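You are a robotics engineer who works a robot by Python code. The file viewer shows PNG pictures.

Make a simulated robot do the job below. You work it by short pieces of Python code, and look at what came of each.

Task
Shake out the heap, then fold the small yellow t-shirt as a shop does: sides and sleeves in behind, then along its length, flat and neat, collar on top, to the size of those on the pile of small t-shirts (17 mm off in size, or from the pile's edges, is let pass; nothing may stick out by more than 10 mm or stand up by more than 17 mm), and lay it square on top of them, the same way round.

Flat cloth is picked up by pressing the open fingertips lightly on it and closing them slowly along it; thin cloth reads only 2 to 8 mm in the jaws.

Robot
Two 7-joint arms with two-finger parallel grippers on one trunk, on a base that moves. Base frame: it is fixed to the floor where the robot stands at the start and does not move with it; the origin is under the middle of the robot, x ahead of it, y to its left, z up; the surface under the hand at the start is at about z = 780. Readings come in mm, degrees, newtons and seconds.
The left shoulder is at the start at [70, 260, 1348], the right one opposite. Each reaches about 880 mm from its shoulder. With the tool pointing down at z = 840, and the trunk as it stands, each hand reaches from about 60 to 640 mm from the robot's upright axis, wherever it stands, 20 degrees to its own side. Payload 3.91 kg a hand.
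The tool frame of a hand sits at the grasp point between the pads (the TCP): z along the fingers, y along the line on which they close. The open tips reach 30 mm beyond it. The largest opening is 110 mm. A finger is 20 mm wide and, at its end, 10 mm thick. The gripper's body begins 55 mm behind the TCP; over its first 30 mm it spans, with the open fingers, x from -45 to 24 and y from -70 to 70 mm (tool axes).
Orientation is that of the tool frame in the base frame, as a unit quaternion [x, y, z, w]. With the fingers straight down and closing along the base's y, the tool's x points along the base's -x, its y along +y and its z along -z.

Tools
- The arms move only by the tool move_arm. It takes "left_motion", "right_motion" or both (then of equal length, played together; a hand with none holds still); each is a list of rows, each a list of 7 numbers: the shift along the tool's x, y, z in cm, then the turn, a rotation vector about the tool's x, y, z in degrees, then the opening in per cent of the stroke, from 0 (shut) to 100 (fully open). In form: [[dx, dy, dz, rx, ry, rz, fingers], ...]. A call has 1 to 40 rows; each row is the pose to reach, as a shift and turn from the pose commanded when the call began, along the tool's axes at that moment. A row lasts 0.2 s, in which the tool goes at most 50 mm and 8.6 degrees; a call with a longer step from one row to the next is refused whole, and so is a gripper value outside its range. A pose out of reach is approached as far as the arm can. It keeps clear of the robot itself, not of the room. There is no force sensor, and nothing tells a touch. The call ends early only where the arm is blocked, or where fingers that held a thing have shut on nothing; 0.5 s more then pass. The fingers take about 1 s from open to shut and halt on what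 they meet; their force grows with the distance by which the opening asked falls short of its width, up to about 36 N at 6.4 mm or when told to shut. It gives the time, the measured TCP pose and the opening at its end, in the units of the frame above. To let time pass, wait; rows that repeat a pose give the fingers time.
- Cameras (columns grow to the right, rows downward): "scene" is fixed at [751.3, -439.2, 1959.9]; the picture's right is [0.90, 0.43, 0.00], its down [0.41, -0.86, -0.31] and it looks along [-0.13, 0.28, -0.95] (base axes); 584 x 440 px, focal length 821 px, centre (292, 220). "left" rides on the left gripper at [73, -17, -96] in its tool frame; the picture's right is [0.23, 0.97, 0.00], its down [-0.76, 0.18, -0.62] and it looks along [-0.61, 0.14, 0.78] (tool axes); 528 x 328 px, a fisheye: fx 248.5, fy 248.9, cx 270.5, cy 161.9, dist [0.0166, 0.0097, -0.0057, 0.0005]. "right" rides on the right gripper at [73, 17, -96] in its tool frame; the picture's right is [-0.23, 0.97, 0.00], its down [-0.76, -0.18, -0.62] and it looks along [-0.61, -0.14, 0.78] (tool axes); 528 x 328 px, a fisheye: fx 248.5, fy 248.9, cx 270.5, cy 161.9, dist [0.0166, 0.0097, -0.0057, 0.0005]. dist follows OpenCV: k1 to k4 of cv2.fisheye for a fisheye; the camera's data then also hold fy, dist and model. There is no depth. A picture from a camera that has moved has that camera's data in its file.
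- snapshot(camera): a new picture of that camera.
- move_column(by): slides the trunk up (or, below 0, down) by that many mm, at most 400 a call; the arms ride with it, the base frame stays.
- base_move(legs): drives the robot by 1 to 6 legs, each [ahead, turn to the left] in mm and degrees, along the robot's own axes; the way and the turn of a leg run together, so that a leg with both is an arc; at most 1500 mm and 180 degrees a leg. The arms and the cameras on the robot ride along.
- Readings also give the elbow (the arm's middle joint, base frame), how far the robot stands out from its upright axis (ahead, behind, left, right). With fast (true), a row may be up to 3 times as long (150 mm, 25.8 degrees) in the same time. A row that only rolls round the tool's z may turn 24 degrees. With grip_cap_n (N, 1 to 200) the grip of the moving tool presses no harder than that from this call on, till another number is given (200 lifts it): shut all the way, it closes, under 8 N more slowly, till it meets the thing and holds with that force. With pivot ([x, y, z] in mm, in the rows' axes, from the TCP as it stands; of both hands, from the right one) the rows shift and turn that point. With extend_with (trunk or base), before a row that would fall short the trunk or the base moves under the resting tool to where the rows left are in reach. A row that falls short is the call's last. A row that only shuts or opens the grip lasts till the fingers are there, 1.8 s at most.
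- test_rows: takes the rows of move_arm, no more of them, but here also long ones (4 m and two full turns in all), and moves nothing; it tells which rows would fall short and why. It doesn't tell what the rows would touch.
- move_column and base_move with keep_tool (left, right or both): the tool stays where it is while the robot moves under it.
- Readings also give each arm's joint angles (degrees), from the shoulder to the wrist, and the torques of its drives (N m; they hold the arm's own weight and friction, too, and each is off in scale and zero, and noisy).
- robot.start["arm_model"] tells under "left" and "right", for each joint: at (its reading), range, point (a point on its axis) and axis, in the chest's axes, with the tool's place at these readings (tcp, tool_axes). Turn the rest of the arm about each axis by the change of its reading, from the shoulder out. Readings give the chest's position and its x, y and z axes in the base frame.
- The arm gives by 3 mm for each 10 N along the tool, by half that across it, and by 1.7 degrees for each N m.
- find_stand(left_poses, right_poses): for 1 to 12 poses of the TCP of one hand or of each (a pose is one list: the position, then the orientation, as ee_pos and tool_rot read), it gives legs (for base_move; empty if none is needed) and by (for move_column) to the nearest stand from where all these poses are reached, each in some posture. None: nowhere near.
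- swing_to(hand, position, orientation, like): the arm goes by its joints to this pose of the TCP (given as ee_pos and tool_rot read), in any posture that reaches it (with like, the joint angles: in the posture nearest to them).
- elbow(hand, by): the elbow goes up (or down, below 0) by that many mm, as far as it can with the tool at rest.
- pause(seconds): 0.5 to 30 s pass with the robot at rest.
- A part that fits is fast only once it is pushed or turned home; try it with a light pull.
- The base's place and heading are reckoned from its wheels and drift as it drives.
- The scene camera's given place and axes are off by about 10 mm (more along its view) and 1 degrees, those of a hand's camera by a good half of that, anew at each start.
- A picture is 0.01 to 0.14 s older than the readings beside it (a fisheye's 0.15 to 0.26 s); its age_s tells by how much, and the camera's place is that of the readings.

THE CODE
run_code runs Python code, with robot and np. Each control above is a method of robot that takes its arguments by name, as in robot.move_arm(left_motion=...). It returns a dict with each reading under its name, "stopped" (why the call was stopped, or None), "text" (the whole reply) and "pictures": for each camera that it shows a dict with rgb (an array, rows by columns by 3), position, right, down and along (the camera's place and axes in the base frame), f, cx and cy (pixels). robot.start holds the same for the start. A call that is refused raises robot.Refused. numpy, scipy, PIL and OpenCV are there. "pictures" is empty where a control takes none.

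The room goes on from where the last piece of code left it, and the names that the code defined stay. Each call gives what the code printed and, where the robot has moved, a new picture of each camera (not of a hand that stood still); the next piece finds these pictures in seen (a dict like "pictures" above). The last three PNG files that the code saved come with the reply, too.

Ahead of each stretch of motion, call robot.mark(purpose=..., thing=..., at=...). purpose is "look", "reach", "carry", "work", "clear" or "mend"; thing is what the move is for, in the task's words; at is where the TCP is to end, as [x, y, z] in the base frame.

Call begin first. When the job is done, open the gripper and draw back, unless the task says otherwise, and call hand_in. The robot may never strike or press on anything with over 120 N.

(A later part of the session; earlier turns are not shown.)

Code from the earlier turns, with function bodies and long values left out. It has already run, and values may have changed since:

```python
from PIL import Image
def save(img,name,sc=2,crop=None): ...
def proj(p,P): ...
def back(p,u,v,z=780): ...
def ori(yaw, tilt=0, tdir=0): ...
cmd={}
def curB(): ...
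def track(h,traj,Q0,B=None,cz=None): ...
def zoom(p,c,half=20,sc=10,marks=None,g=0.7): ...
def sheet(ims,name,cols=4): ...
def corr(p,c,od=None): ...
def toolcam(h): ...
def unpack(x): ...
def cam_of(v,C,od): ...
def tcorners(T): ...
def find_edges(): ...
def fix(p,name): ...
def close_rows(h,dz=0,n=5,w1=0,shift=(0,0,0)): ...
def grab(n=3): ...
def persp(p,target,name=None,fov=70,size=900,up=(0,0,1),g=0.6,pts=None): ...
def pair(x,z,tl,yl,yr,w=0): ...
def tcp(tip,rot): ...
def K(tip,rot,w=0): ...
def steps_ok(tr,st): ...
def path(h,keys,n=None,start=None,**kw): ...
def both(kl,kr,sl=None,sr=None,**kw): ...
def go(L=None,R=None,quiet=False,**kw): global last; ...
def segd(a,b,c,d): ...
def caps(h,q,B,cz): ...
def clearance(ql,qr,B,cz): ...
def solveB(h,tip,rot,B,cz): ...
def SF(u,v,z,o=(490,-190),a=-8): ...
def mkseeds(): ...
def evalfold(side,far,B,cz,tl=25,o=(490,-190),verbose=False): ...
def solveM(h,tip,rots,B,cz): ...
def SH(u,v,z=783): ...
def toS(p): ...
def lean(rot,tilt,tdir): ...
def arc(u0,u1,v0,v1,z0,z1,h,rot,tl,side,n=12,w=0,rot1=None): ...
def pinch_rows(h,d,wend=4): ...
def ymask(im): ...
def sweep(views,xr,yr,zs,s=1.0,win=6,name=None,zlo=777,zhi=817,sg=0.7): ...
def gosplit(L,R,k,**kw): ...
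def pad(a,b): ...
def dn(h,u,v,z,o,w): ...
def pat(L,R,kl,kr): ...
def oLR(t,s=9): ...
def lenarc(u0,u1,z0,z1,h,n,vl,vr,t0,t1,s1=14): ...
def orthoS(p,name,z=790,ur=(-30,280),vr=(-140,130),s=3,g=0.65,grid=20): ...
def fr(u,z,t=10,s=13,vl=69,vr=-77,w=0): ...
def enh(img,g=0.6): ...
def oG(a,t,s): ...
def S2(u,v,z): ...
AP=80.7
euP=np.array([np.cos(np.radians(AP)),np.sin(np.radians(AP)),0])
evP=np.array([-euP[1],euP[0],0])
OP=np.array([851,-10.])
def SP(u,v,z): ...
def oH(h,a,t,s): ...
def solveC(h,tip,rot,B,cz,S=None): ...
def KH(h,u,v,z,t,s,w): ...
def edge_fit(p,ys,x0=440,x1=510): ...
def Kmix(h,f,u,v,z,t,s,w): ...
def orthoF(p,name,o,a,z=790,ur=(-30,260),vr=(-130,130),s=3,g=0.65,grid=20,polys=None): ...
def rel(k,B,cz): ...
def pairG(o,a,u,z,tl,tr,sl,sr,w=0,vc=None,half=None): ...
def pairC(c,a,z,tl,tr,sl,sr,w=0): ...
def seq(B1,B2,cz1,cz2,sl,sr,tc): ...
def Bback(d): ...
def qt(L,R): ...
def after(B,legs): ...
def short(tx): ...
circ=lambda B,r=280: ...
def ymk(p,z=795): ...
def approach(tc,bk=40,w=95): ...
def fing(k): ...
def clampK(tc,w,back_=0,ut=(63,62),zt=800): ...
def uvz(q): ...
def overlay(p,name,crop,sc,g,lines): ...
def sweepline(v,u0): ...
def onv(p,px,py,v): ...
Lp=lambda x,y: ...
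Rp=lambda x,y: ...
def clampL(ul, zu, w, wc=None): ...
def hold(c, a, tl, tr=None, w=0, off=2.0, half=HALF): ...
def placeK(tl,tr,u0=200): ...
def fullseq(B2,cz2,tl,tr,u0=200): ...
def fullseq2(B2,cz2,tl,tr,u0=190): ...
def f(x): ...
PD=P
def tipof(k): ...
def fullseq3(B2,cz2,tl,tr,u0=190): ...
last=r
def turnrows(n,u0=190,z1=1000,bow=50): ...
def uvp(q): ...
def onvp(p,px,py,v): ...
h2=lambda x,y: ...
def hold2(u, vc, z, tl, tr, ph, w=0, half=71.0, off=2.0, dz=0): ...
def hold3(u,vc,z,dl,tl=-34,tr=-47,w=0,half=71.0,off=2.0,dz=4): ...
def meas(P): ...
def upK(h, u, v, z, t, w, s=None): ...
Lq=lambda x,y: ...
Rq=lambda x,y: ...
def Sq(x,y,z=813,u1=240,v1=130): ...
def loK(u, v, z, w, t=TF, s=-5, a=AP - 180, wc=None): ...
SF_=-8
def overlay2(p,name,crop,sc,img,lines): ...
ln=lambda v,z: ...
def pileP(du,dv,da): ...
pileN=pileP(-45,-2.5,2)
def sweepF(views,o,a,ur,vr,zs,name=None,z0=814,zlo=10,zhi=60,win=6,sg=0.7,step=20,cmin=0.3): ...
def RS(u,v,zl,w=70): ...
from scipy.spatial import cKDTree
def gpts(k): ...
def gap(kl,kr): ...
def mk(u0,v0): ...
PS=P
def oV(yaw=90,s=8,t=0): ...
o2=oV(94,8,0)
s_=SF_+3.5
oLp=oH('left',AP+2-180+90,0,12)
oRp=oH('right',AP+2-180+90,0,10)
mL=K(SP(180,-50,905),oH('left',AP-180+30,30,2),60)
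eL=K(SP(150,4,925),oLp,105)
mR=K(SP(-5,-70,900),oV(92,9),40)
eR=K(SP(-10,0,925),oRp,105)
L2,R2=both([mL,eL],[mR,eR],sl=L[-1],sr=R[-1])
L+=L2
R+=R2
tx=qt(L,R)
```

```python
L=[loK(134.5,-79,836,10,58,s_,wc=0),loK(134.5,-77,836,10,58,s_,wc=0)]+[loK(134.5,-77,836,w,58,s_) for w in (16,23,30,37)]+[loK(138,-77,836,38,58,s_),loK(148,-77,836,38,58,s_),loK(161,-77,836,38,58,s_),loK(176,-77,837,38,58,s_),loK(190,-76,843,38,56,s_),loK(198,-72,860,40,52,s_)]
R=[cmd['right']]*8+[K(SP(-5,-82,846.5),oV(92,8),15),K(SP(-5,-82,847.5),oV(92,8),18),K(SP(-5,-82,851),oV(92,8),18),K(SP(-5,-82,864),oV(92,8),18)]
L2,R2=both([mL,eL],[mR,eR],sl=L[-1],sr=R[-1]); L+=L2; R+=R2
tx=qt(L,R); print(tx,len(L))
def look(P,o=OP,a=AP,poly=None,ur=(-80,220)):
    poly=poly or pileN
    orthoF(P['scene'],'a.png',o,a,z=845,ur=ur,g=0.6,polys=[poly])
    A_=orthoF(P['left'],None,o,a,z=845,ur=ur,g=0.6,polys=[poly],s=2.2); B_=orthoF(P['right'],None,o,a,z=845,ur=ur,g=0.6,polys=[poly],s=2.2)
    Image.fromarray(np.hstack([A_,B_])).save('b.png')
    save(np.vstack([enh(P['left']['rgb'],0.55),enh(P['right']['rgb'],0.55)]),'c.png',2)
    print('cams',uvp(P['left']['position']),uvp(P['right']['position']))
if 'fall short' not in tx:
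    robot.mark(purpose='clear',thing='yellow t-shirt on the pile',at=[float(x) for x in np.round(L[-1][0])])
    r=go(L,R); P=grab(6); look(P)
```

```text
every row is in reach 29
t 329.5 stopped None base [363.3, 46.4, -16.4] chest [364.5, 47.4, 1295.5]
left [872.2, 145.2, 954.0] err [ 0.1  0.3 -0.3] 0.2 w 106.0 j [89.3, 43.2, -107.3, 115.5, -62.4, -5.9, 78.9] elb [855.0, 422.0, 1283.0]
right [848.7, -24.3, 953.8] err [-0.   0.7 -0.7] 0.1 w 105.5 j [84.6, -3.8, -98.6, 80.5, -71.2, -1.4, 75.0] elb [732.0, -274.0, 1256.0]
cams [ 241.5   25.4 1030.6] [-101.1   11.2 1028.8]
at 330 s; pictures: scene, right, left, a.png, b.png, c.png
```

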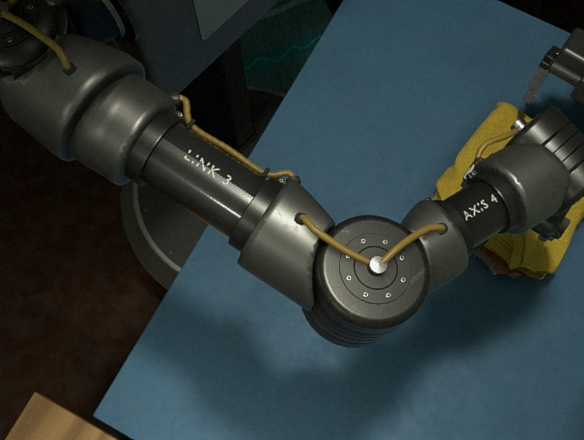

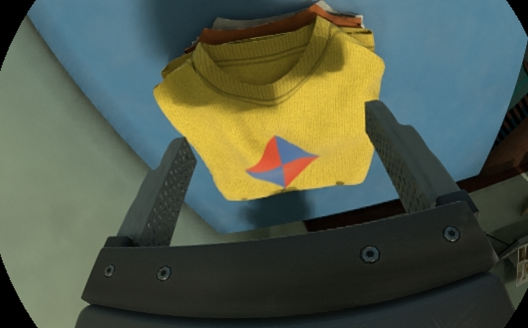

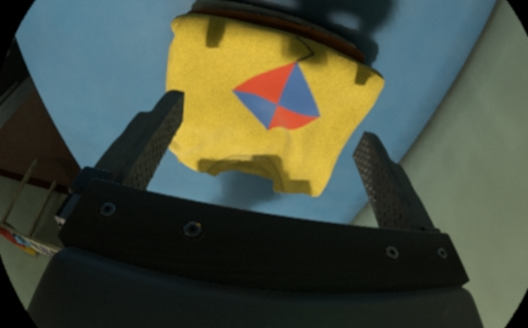

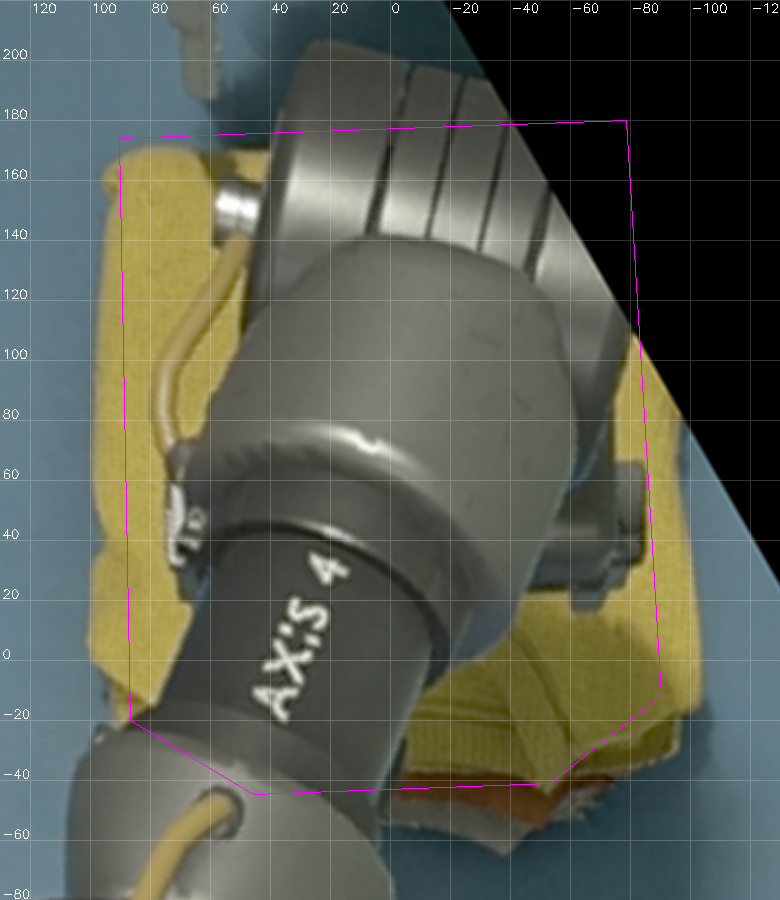

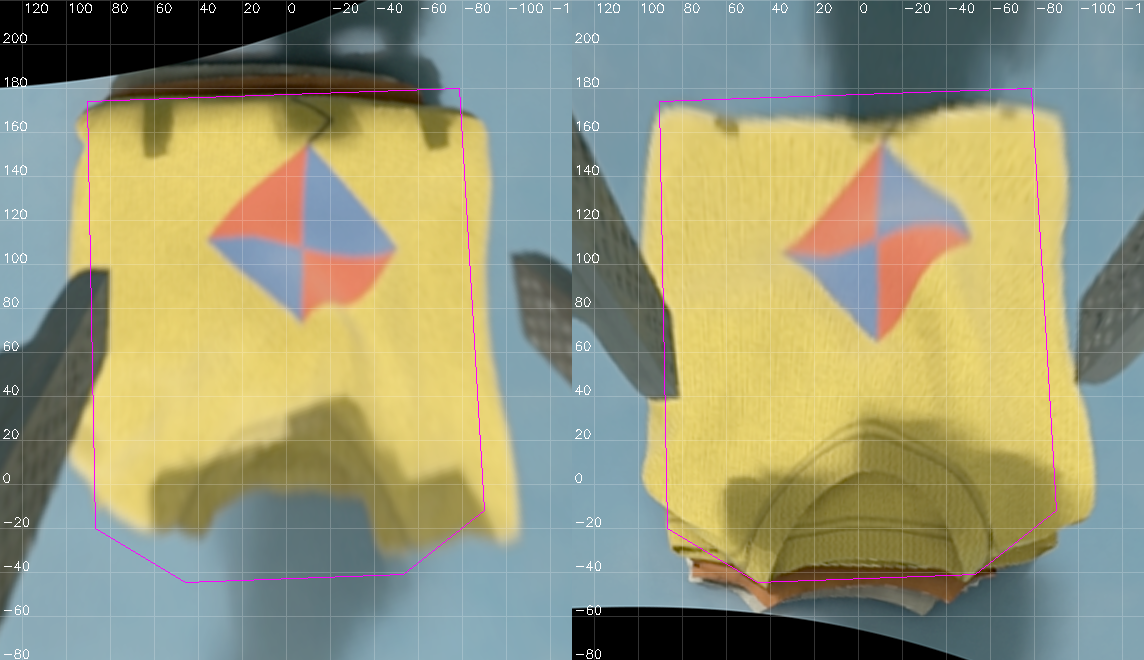

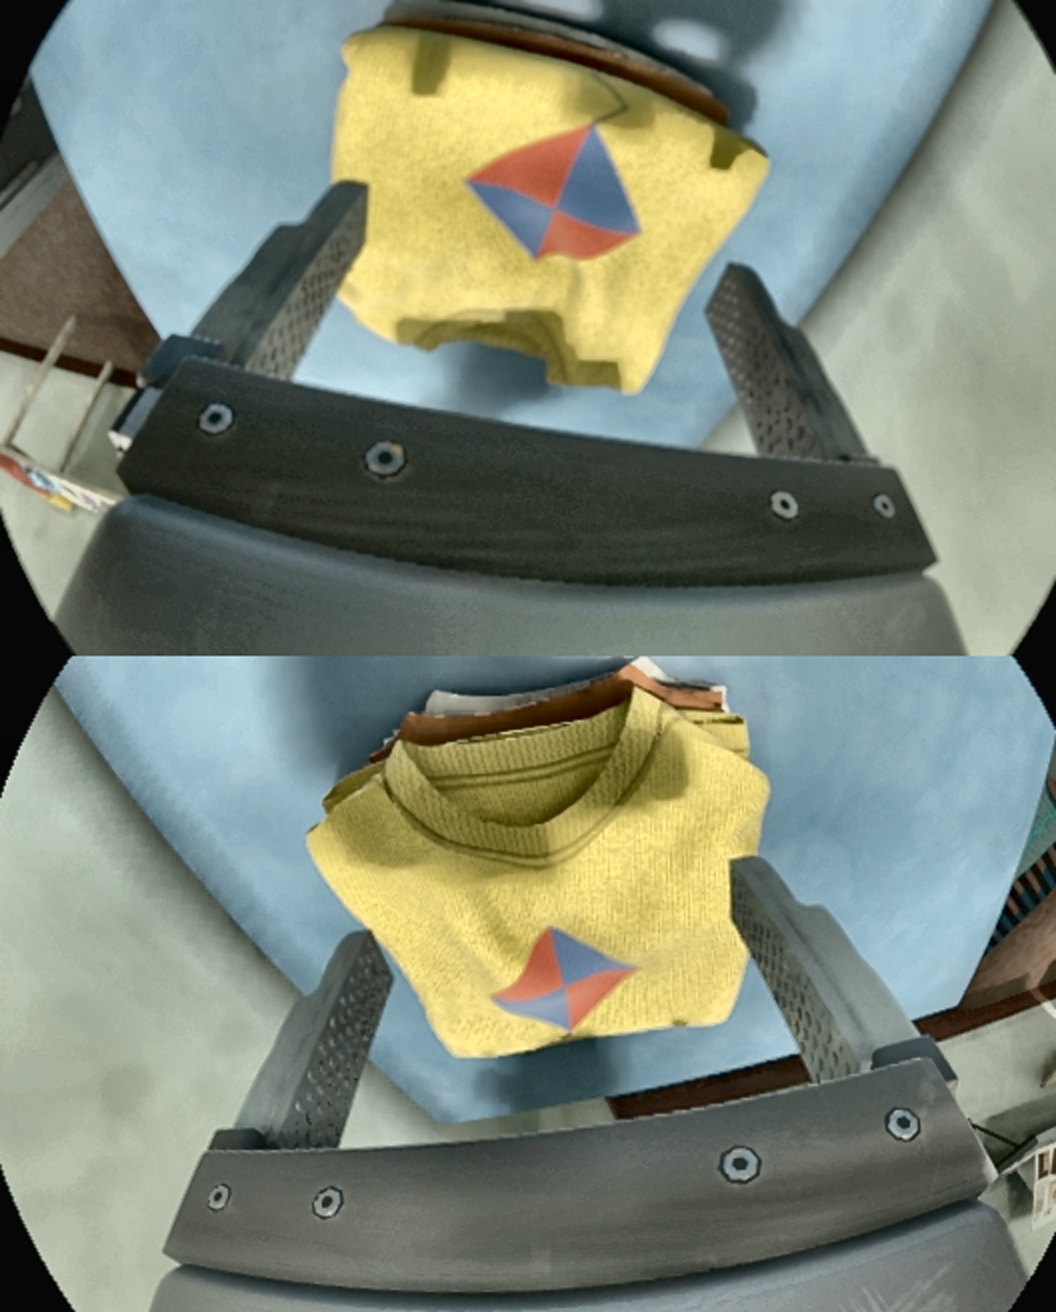

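```python
P=grab(10); PU=P
Z,c=sweepF([P['left'],P['right']],OP,AP,(-60,190),(-120,120),np.arange(822,875,0.5),'a.png',win=9,zlo=15,zhi=55,cmin=0.2,sg=0.9)
save(enh(P['right']['rgb'],0.55),'b.png',4,(135,0,400,215))
save(enh(P['left']['rgb'],0.55),'c.png',4,(150,0,400,210))
```

```text
at 330 s; pictures: a.png, b.png, c.png
```

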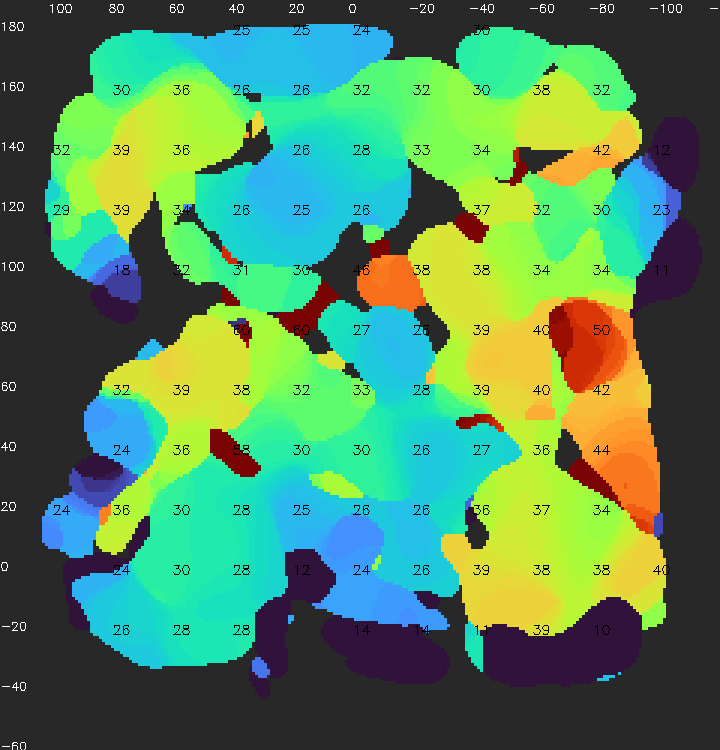

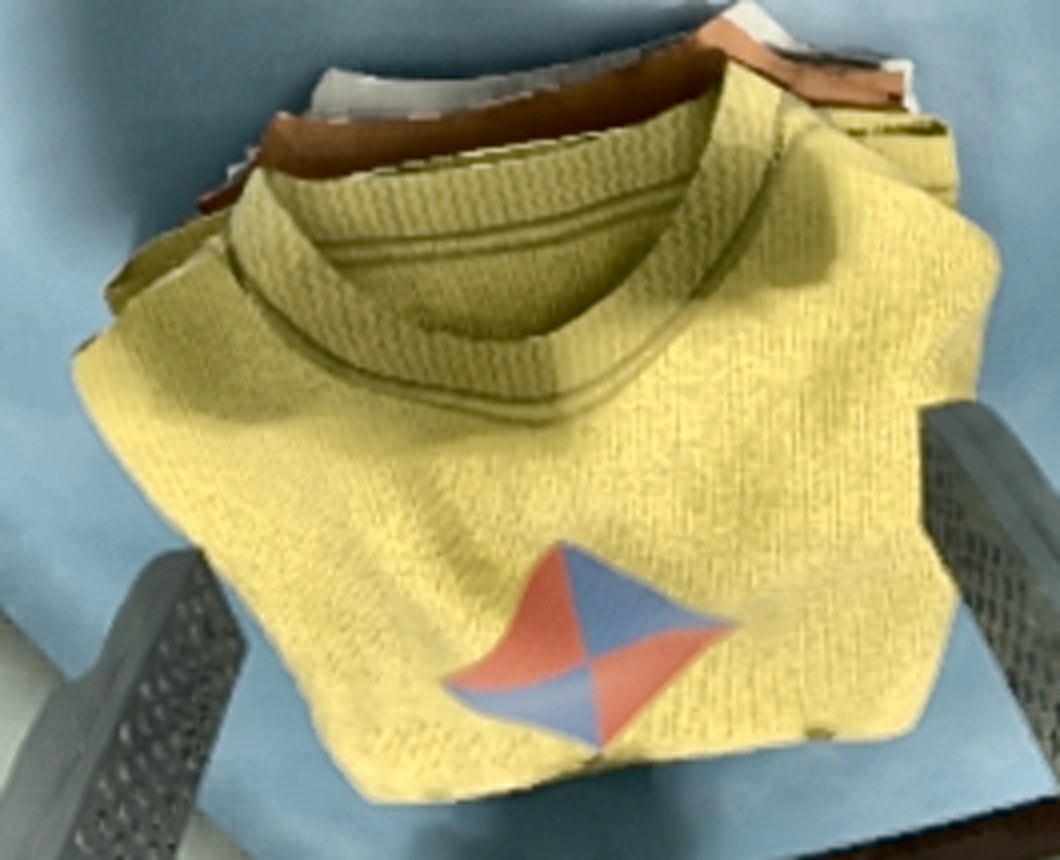

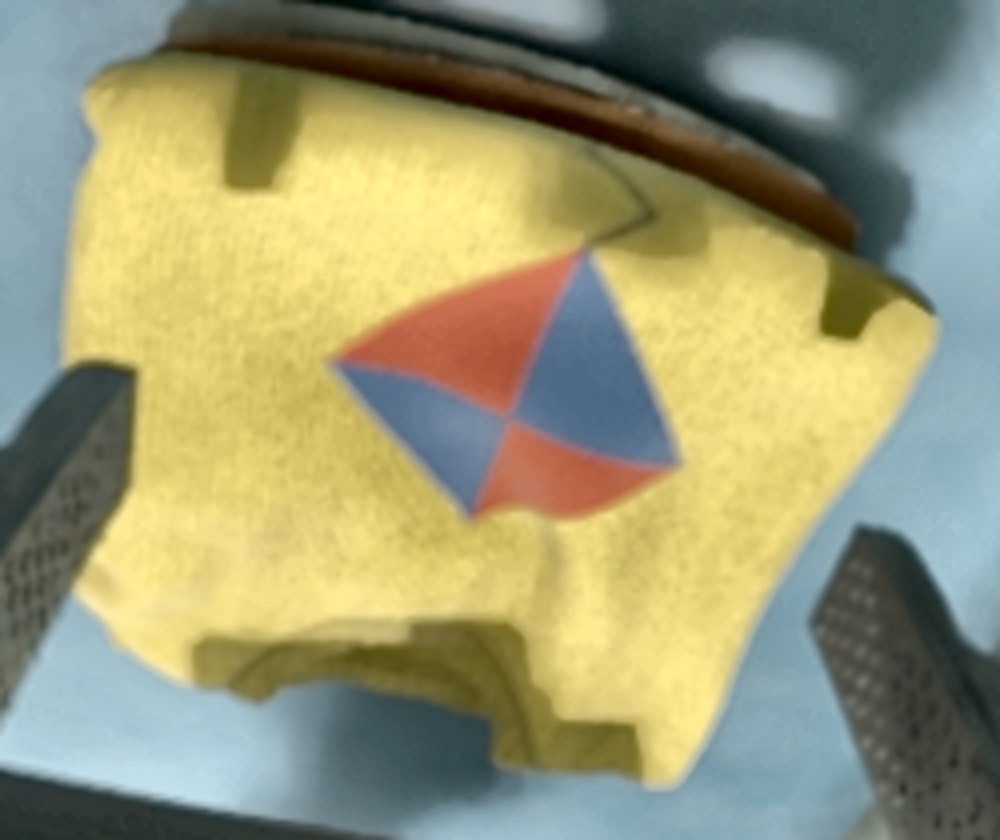

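```python
Rq=lambda x,y:(135+x/4-0.375,y/4-0.375); Lq=lambda x,y:(150+x/4-0.375,y/4-0.375)
print('orange necks',uvp(back(P['right'],*Rq(712,20),813)),uvp(back(P['right'],*Rq(279,115),813.5)))
print('orange near hem corner',uvp(back(P['right'],*Rq(903,72),803)),'far',uvp(back(P['right'],*Rq(200,208),808)))
print('orange fold',[uvp(back(P['left'],*Lq(*q),808)) for q in ((170,47),(300,44),(500,78),(700,135),(835,200),(857,235))])
print('scene necks',[uvp(back(P['scene'],*proj(P['scene'],SP(u,v,845)),813)) for u,v in ((-57,-50),)],[uvp(back(PS['scene'],*proj(PS['scene'],SP(u,v,845)),813)) for u,v in ((-58,47),(-56,-50))])
print('before',[uvp(back(PD['scene'],*proj(PD['scene'],SP(u,v,813)),813)) for u,v in ((1,49),(-1,-51))])
ON=SP(-44.5,-2.5,0)[:2]; AN=AP+2
def SN(u,v,z): return SF(u,v,z,ON,AN)
def oLs(s=0): return oH('left',AN-180,0,s)
def oRs(s=0): return lean(ori(90+AN-180+180),s,AN-90)
print(np.round(oRs(10).apply([0,0,1])@evP,2),np.round(oRs(0).apply([1,0,0])@evP,2),np.round(oLs(10).apply([0,0,1])@evP,2))
for sl,sr in ((0,0),(0,6),(-4,6)):
    mL=K(SN(150,-60,925),oH('left',AN-180+45,0,6),80); mR=K(SN(55,60,925),oH('right',AN-180+135,0,0),80)
    kl=[mL,K(SN(83,-122,875),oLs(sl),60),K(SN(83,-122,829),oLs(sl),60),K(SN(83,-99,829),oLs(sl),60)]
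    kr=[mR,K(SN(83,122,875),oRs(sr),60),K(SN(83,122,829),oRs(sr),60),K(SN(83,99,829),oRs(sr),60)]
    print(sl,sr,short(qt(kl,kr)),[int(gap(a,b)) for a,b in zip(kl,kr)],'cam x',int((kl[1][0]+kl[1][1].apply([95,-10,-110]))[0]))
```

```text
orange necks [-47.4  44.7 813. ] [-45.2 -50.  813.5]
orange near hem corner [-28.3  90.1 803. ] far [-27.  -77.3 808. ]
orange fold [array([163.3,  89.4, 808. ]), array([169.7,  59.8, 808. ]), array([172.7,  14.8, 808. ]), array([173.9, -32.2, 808. ]), array([170.4, -69.1, 808. ]), array([164. , -78.6, 808. ])]
scene necks [array([-45.9, -52.3, 813. ])] [array([-46.9,  47.5, 813. ]), array([-44.9, -52.3, 813. ])]
before [array([  1.,  49., 813.]), array([ -1., -51., 813.])]
-0.17 -1.0 0.17
0 0 every row is in reach [44, 175, 175, 128] cam x 1073
0 6 every row is in reach [44, 184, 184, 138] cam x 1073
-4 6 every row is in reach [44, 177, 177, 131] cam x 1063
at 330 s; pictures: scene
```

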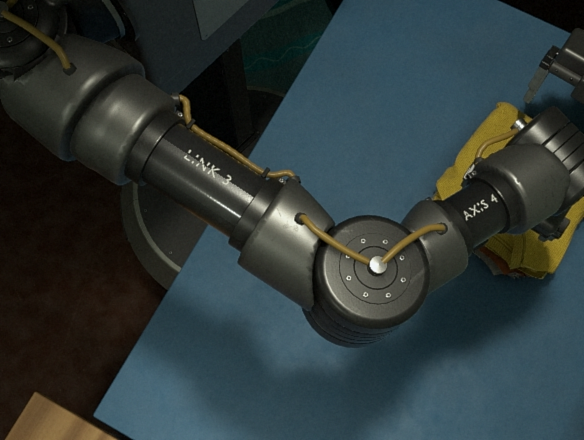

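```python
ON=SP(-45.5,-2.5,0)[:2]; AN=AP+2.2
def uvn(q):
    a=np.radians(AN); d=q[:2]-ON; return np.round([d[0]*np.cos(a)+d[1]*np.sin(a),-d[0]*np.sin(a)+d[1]*np.cos(a),q[2]],1)
sl,sr=-2,2
mL=K(SN(160,-70,918),oH('left',AN-180+45,0,5),80); mR=K(SN(45,75,918),oH('right',AN-180+135,0,2),80)
L,R=both([mL,K(SN(88,-120,882),oLs(sl),60),K(SN(84,-121,850),oLs(sl),60)],[mR,K(SN(80,120,882),oRs(sr),60),K(SN(84,121,850),oRs(sr),60)],v=36,w=7.5)
for v,z in ((121,834),(119,829),(111,829),(104,829),(99,829),(97.5,829)):
    L.append(K(SN(84,-v,z),oLs(sl),60)); R.append(K(SN(84,v,z-2),oRs(sr),60))
tx=qt(L,R); print(tx,len(L),steps_ok(L,cmd['left']),steps_ok(R,cmd['right']),[int(gap(a,b)) for a,b in zip(L,R)])
def cam_pts(k): 
    x,y,z=np.meshgrid([55,95],[-35,35],[-120,-80]); return k[0]+k[1].apply(np.c_[x.ravel(),y.ravel(),z.ravel()])
print('right camera to left gripper',[int(cKDTree(gpts(a)).query(cam_pts(b))[0].min()) for a,b in zip(L,R)])
Bn,czn=curB(); _,_,lgL=track('left',L,last['left_joint angles']); _,_,lgR=track('right',R,last['right_joint angles'])
print([int(clearance(a[0][0],b[0][0],Bn,czn)) for a,b in zip(lgL,lgR)])
print('tips',[(tuple(uvn(tipof(a)).astype(int)),tuple(uvn(tipof(b)).astype(int))) for a,b in zip(L[-12:-5],R[-12:-5])])
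```

```text
every row is in reach 22 True True [95, 77, 64, 56, 54, 58, 67, 74, 78, 87, 102, 121, 142, 163, 172, 172, 172, 168, 152, 138, 128, 125]
right camera to left gripper [201, 186, 171, 155, 141, 128, 117, 104, 90, 81, 78, 80, 87, 96, 101, 101, 101, 97, 81, 68, 58, 55]
[95, 90, 86, 72, 62, 57, 57, 62, 73, 86, 88, 84, 84, 85, 84, 81, 80, 78, 68, 54, 44, 41]
tips [((np.int64(121), np.int64(-101), np.int64(907)), (np.int64(61), np.int64(103), np.int64(907))), ((np.int64(109), np.int64(-108), np.int64(902)), (np.int64(67), np.int64(110), np.int64(902))), ((np.int64(98), np.int64(-114), np.int64(895)), (np.int64(73), np.int64(116), np.int64(895))), ((np.int64(90), np.int64(-119), np.int64(886)), (np.int64(78), np.int64(119), np.int64(886))), ((np.int64(85), np.int64(-120), np.int64(865)), (np.int64(82), np.int64(120), np.int64(865))), ((np.int64(84), np.int64(-121), np.int64(850)), (np.int64(84), np.int64(121), np.int64(850))), ((np.int64(84), np.int64(-121), np.int64(834)), (np.int64(84), np.int64(121), np.int64(832)))]
at 330 s; pictures: scene
```

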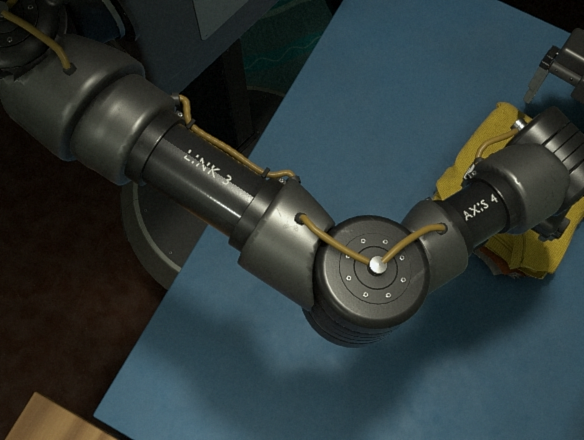

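```python
pile0=pileP(0,0,0)
robot.mark(purpose='work',thing='yellow t-shirt: square its sides to the pile',at=[float(x) for x in np.round(L[-1][0])])
r=go(L,R); P=grab(5); look(P,ON,AN,pile0,(-35,265))
```

```text
t 334.5 stopped None base [363.3, 46.4, -16.4] chest [364.6, 47.2, 1294.9]
left [952.1, 16.3, 859.1] err [-0.1  0.2  0.1] 0.2 w 59.1 j [86.9, 8.5, -125.4, 74.0, -54.2, 4.4, -12.1] elb [875.0, 201.0, 1257.0]
right [758.7, 41.1, 856.3] err [-0.   0.9 -0.7] 0.1 w 58.5 j [79.3, -19.6, -115.6, 81.9, -66.9, -9.0, 3.2] elb [726.0, -170.1, 1218.0]
cams [  62.3 -159.3  953.8] [ 23.   29.5 947.7]
at 336 s; pictures: scene, right, left, a.png, b.png, c.png
```

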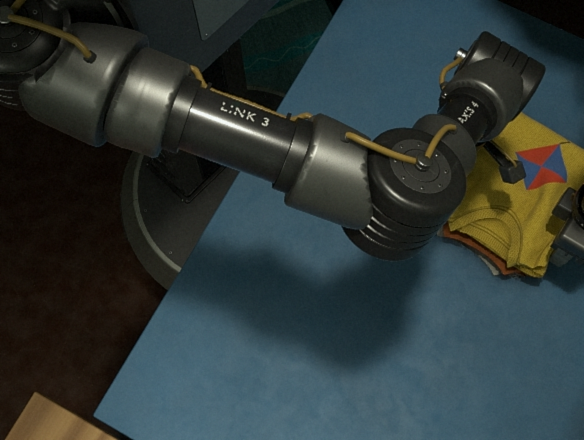

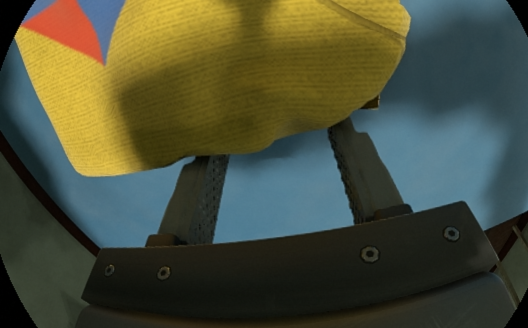

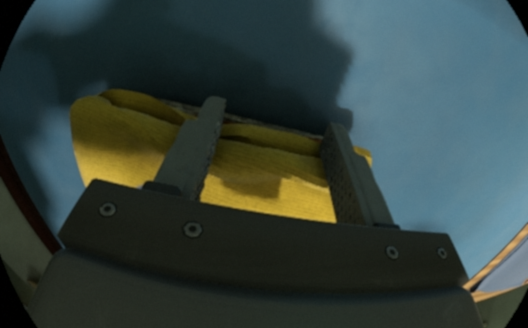

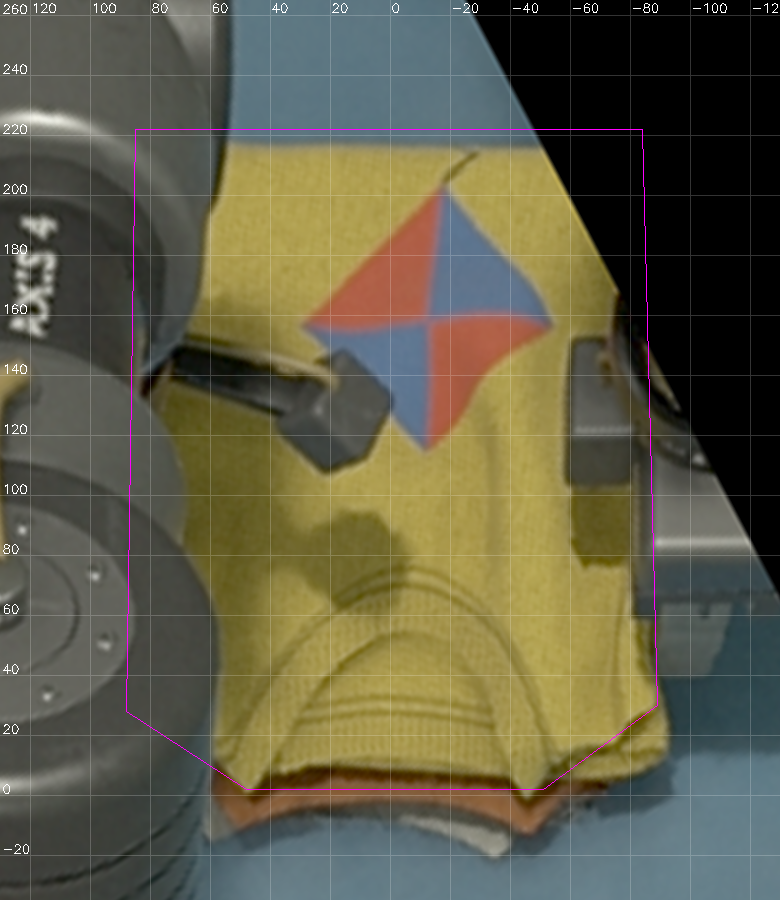

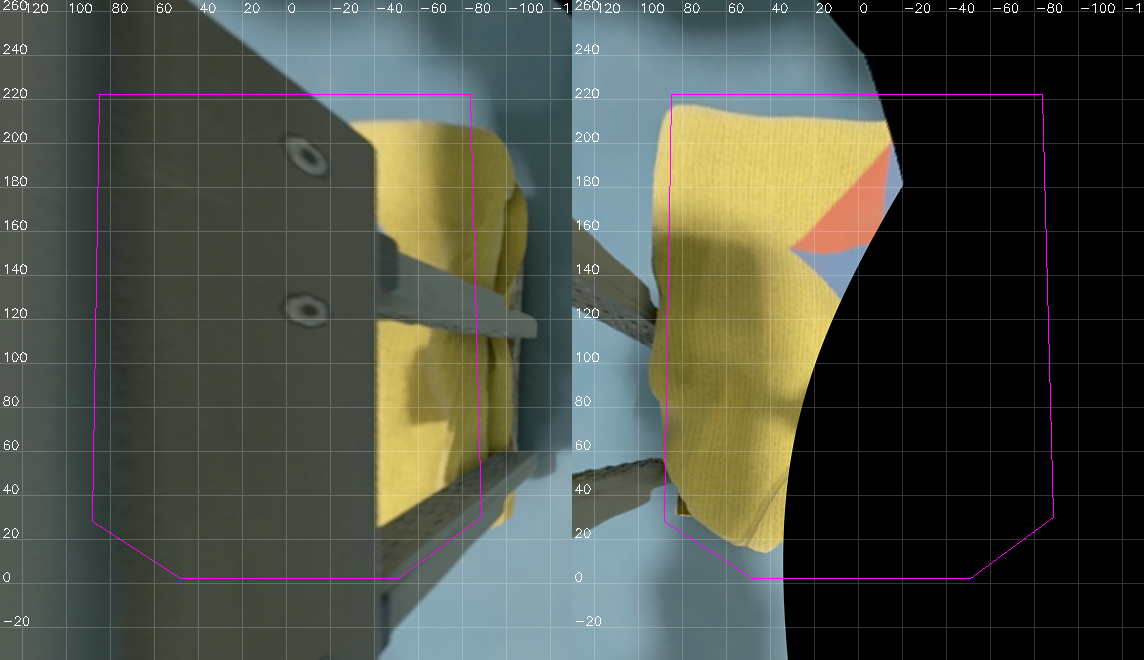

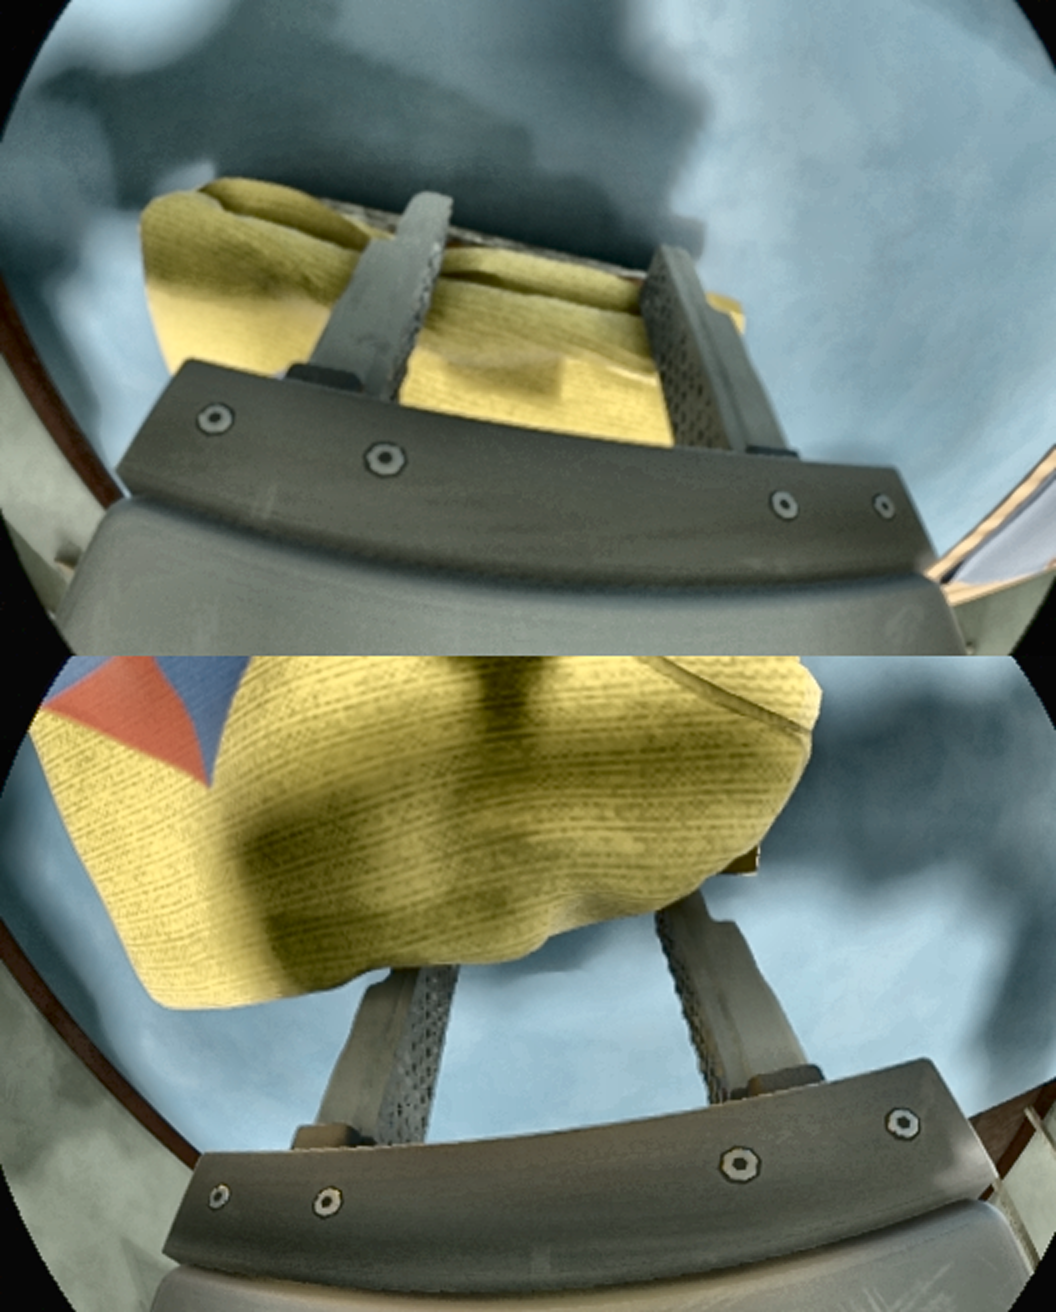

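```python
P=grab(3)
orthoF(P['scene'],'a.png',ON,AN,z=845,ur=(-60,260),g=0.6,polys=[pile0])
save(np.vstack([enh(P['left']['rgb'],0.55),enh(P['right']['rgb'],0.55)]),'c.png',2)
save(enh(P['scene']['rgb'],0.6),'b.png',2)
```

```text
at 339 s; pictures: a.png, c.png, b.png
```

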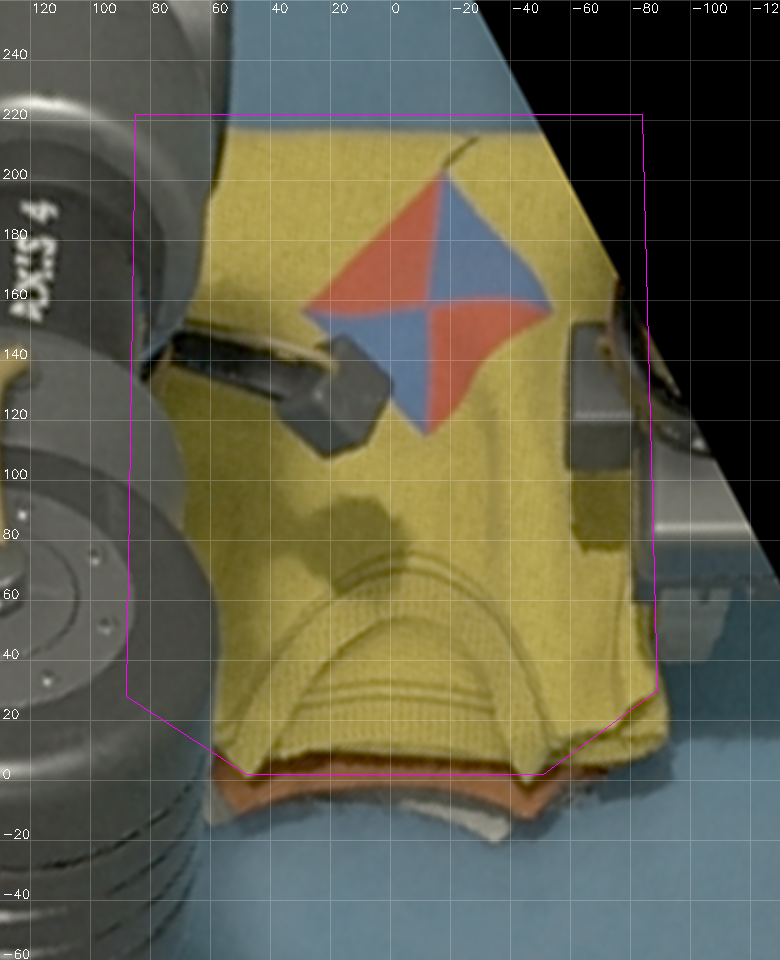

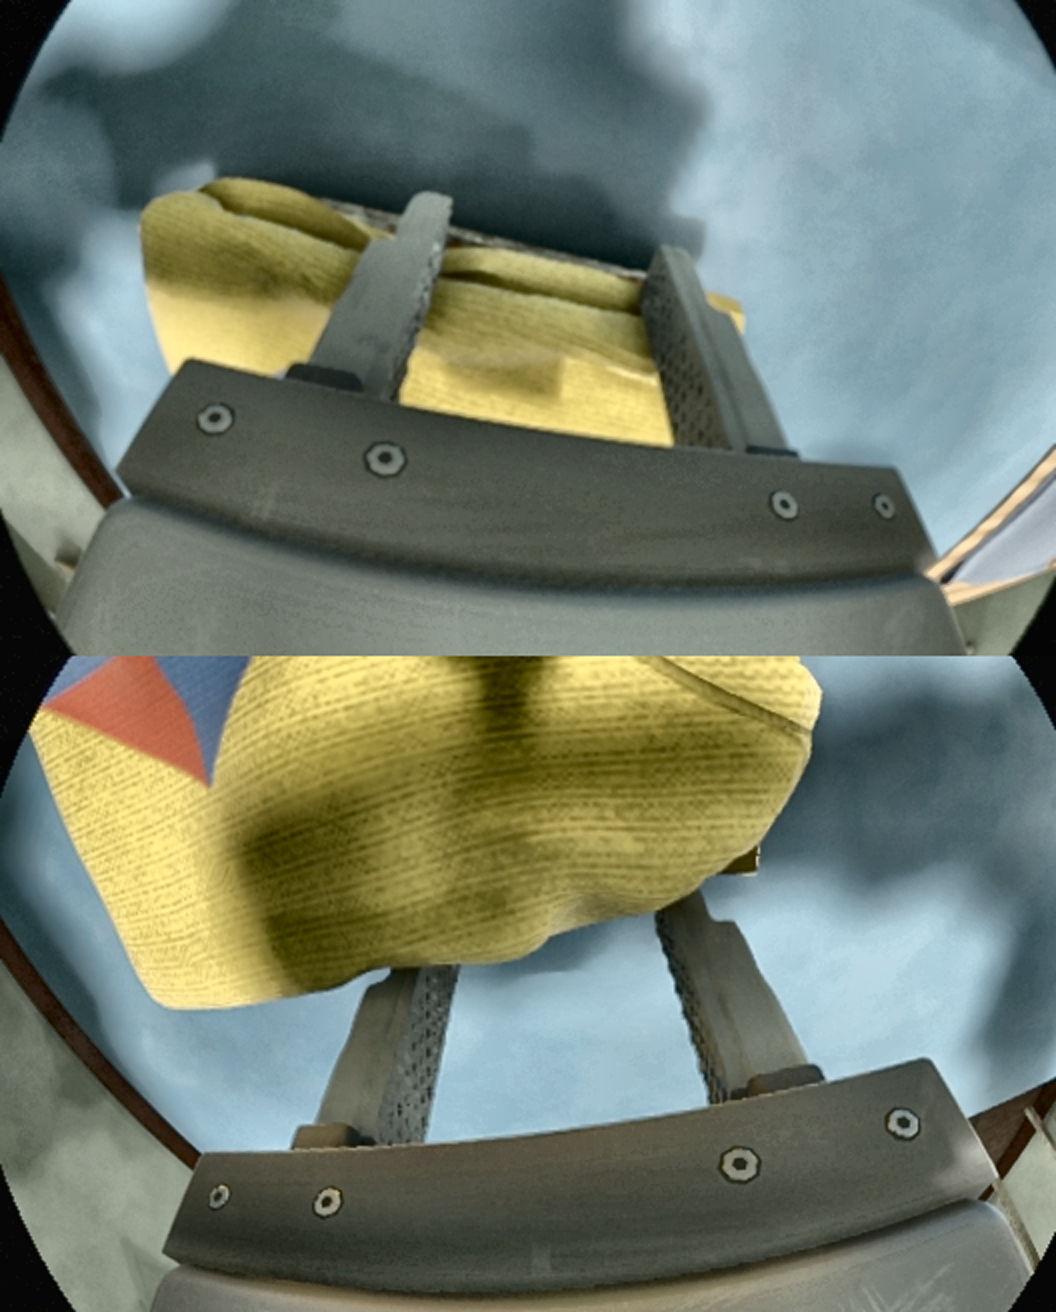

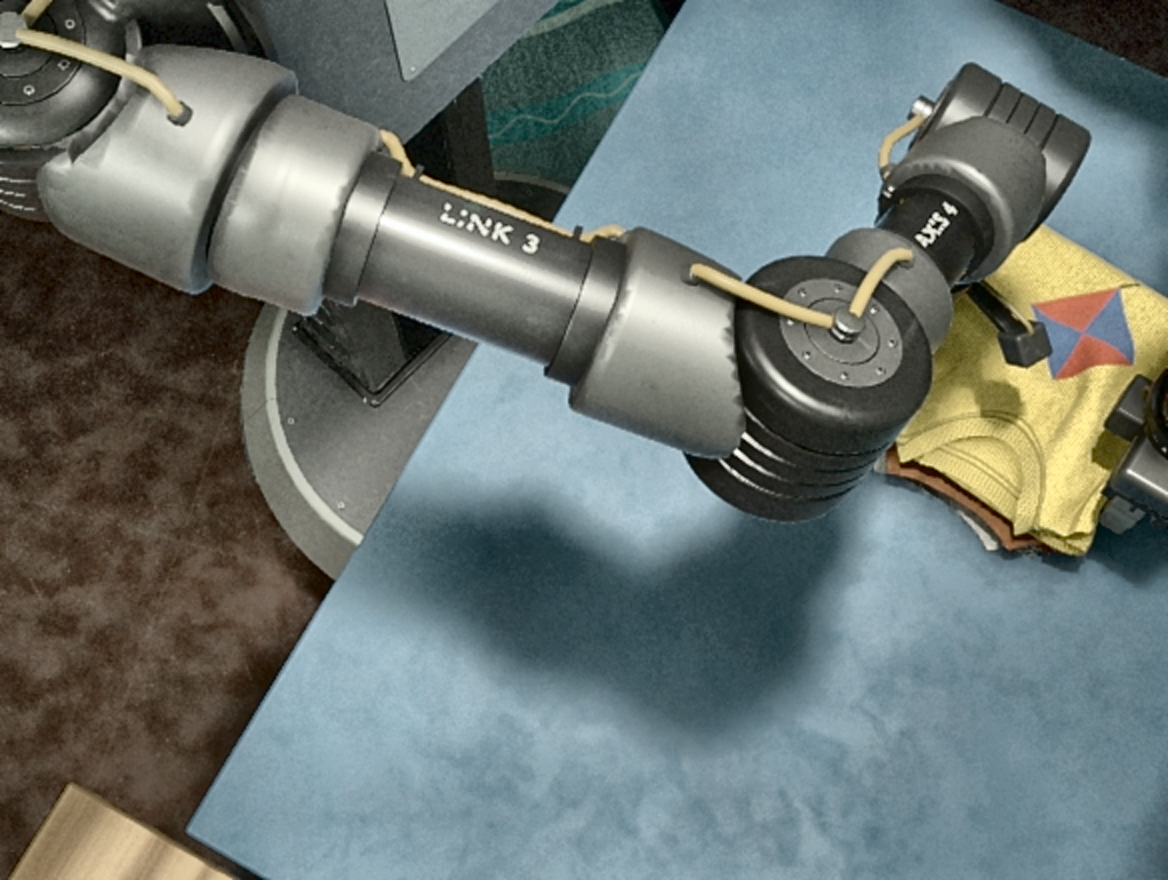

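```python
kl=[K(SN(84,-116,829),oLs(-2),60),K(SN(125,-122,829),oLs(-2),52),K(SN(172,-122,829),oLs(-2),44)]
kr=[K(SN(84,116,827),oRs(2),60),K(SN(125,120,827),oRs(2),52),K(SN(172,118,827),oRs(2),44)]
L,R=both(kl,kr,v=20)
t=qt(L,R); print(len(L),t)
print(cam_pts(L[-1])[:,0].max(), max(cam_pts(k)[:,0].max() for k in L), gap(L[-1],R[-1]))
print([np.round(uvn(tipof(k))) for k in L])
```

```text
7 right hand would fall short: row 5, 6, 7 (row 5: the arm would meet the robot's body; short by 18.0 mm and 0.0 degrees; no clear posture reaches the last pose from here; it does with the tool turned by [15.0, -2.0, 1.0] degrees about the base axes; with extend_with the robot looks for a place from which the rows are in reach)
1083.1687665944632 1083.1687665944632 170.93000529139087
[array([  83., -107.,  829.]), array([  87., -119.,  829.]), array([ 106., -121.,  829.]), array([ 128., -122.,  829.]), array([ 146., -123.,  829.]), array([ 164., -122.,  829.]), array([ 172., -122.,  829.])]
at 342 s; pictures: scene
```

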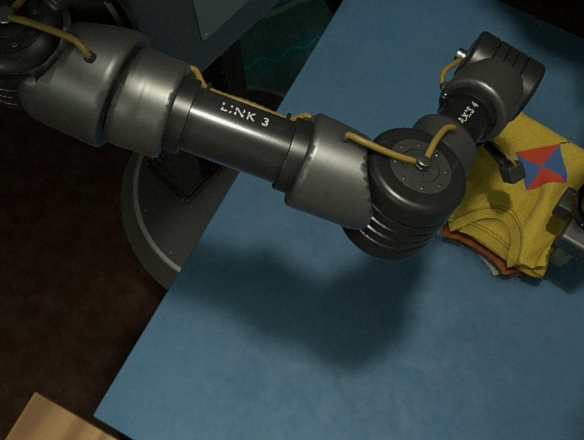

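```python
kl=[K(SN(84,-116,829),oLs(-4),60),K(SN(125,-121,829),oLs(-5),52),K(SN(174,-121,829),oLs(-5),44)]
L=path('left',kl,v=20)
t=qt(L,None); print(len(L),t, max(cam_pts(k)[:,0].max() for k in L))
if 'fall short' not in t:
    robot.mark(purpose='reach',thing='far edge of the yellow t-shirt near the fold',at=[float(x) for x in L[-1][0]])
    go(L,None)
    P=grab(3)
    orthoF(P['scene'],'a.png',ON,AN,z=845,ur=(-60,260),g=0.6,polys=[pile0])
    save(np.vstack([enh(P['left']['rgb'],0.55),enh(P['right']['rgb'],0.55)]),'c.png',2)
    orthoF(P['left'],'b.png',ON,AN,z=835,ur=(-40,260),vr=(-140,0),g=0.6,polys=[pile0])
    print(uvn(P['left']['position']))
```

```text
8 every row is in reach 1076.4182240233915
t 347.2 stopped None base [363.3, 46.4, -16.4] chest [364.4, 47.3, 1294.7]
left [984.6, 103.1, 859.0] err [-0.5  0.4  0.1] 0.1 w 45.1 j [86.6, 21.0, -123.4, 79.3, -53.7, -1.8, -20.7] elb [882.0, 283.0, 1256.0]
right [759.1, 40.8, 856.4] err [ 0.4  0.6 -0.6] 0.1 w 58.5 j [79.4, -19.6, -115.6, 81.9, -66.9, -8.9, 3.1] elb [726.0, -170.1, 1218.0]
[ 191.5 -177.3  957.2]
at 347 s; pictures: scene, left, a.png, c.png, b.png
```

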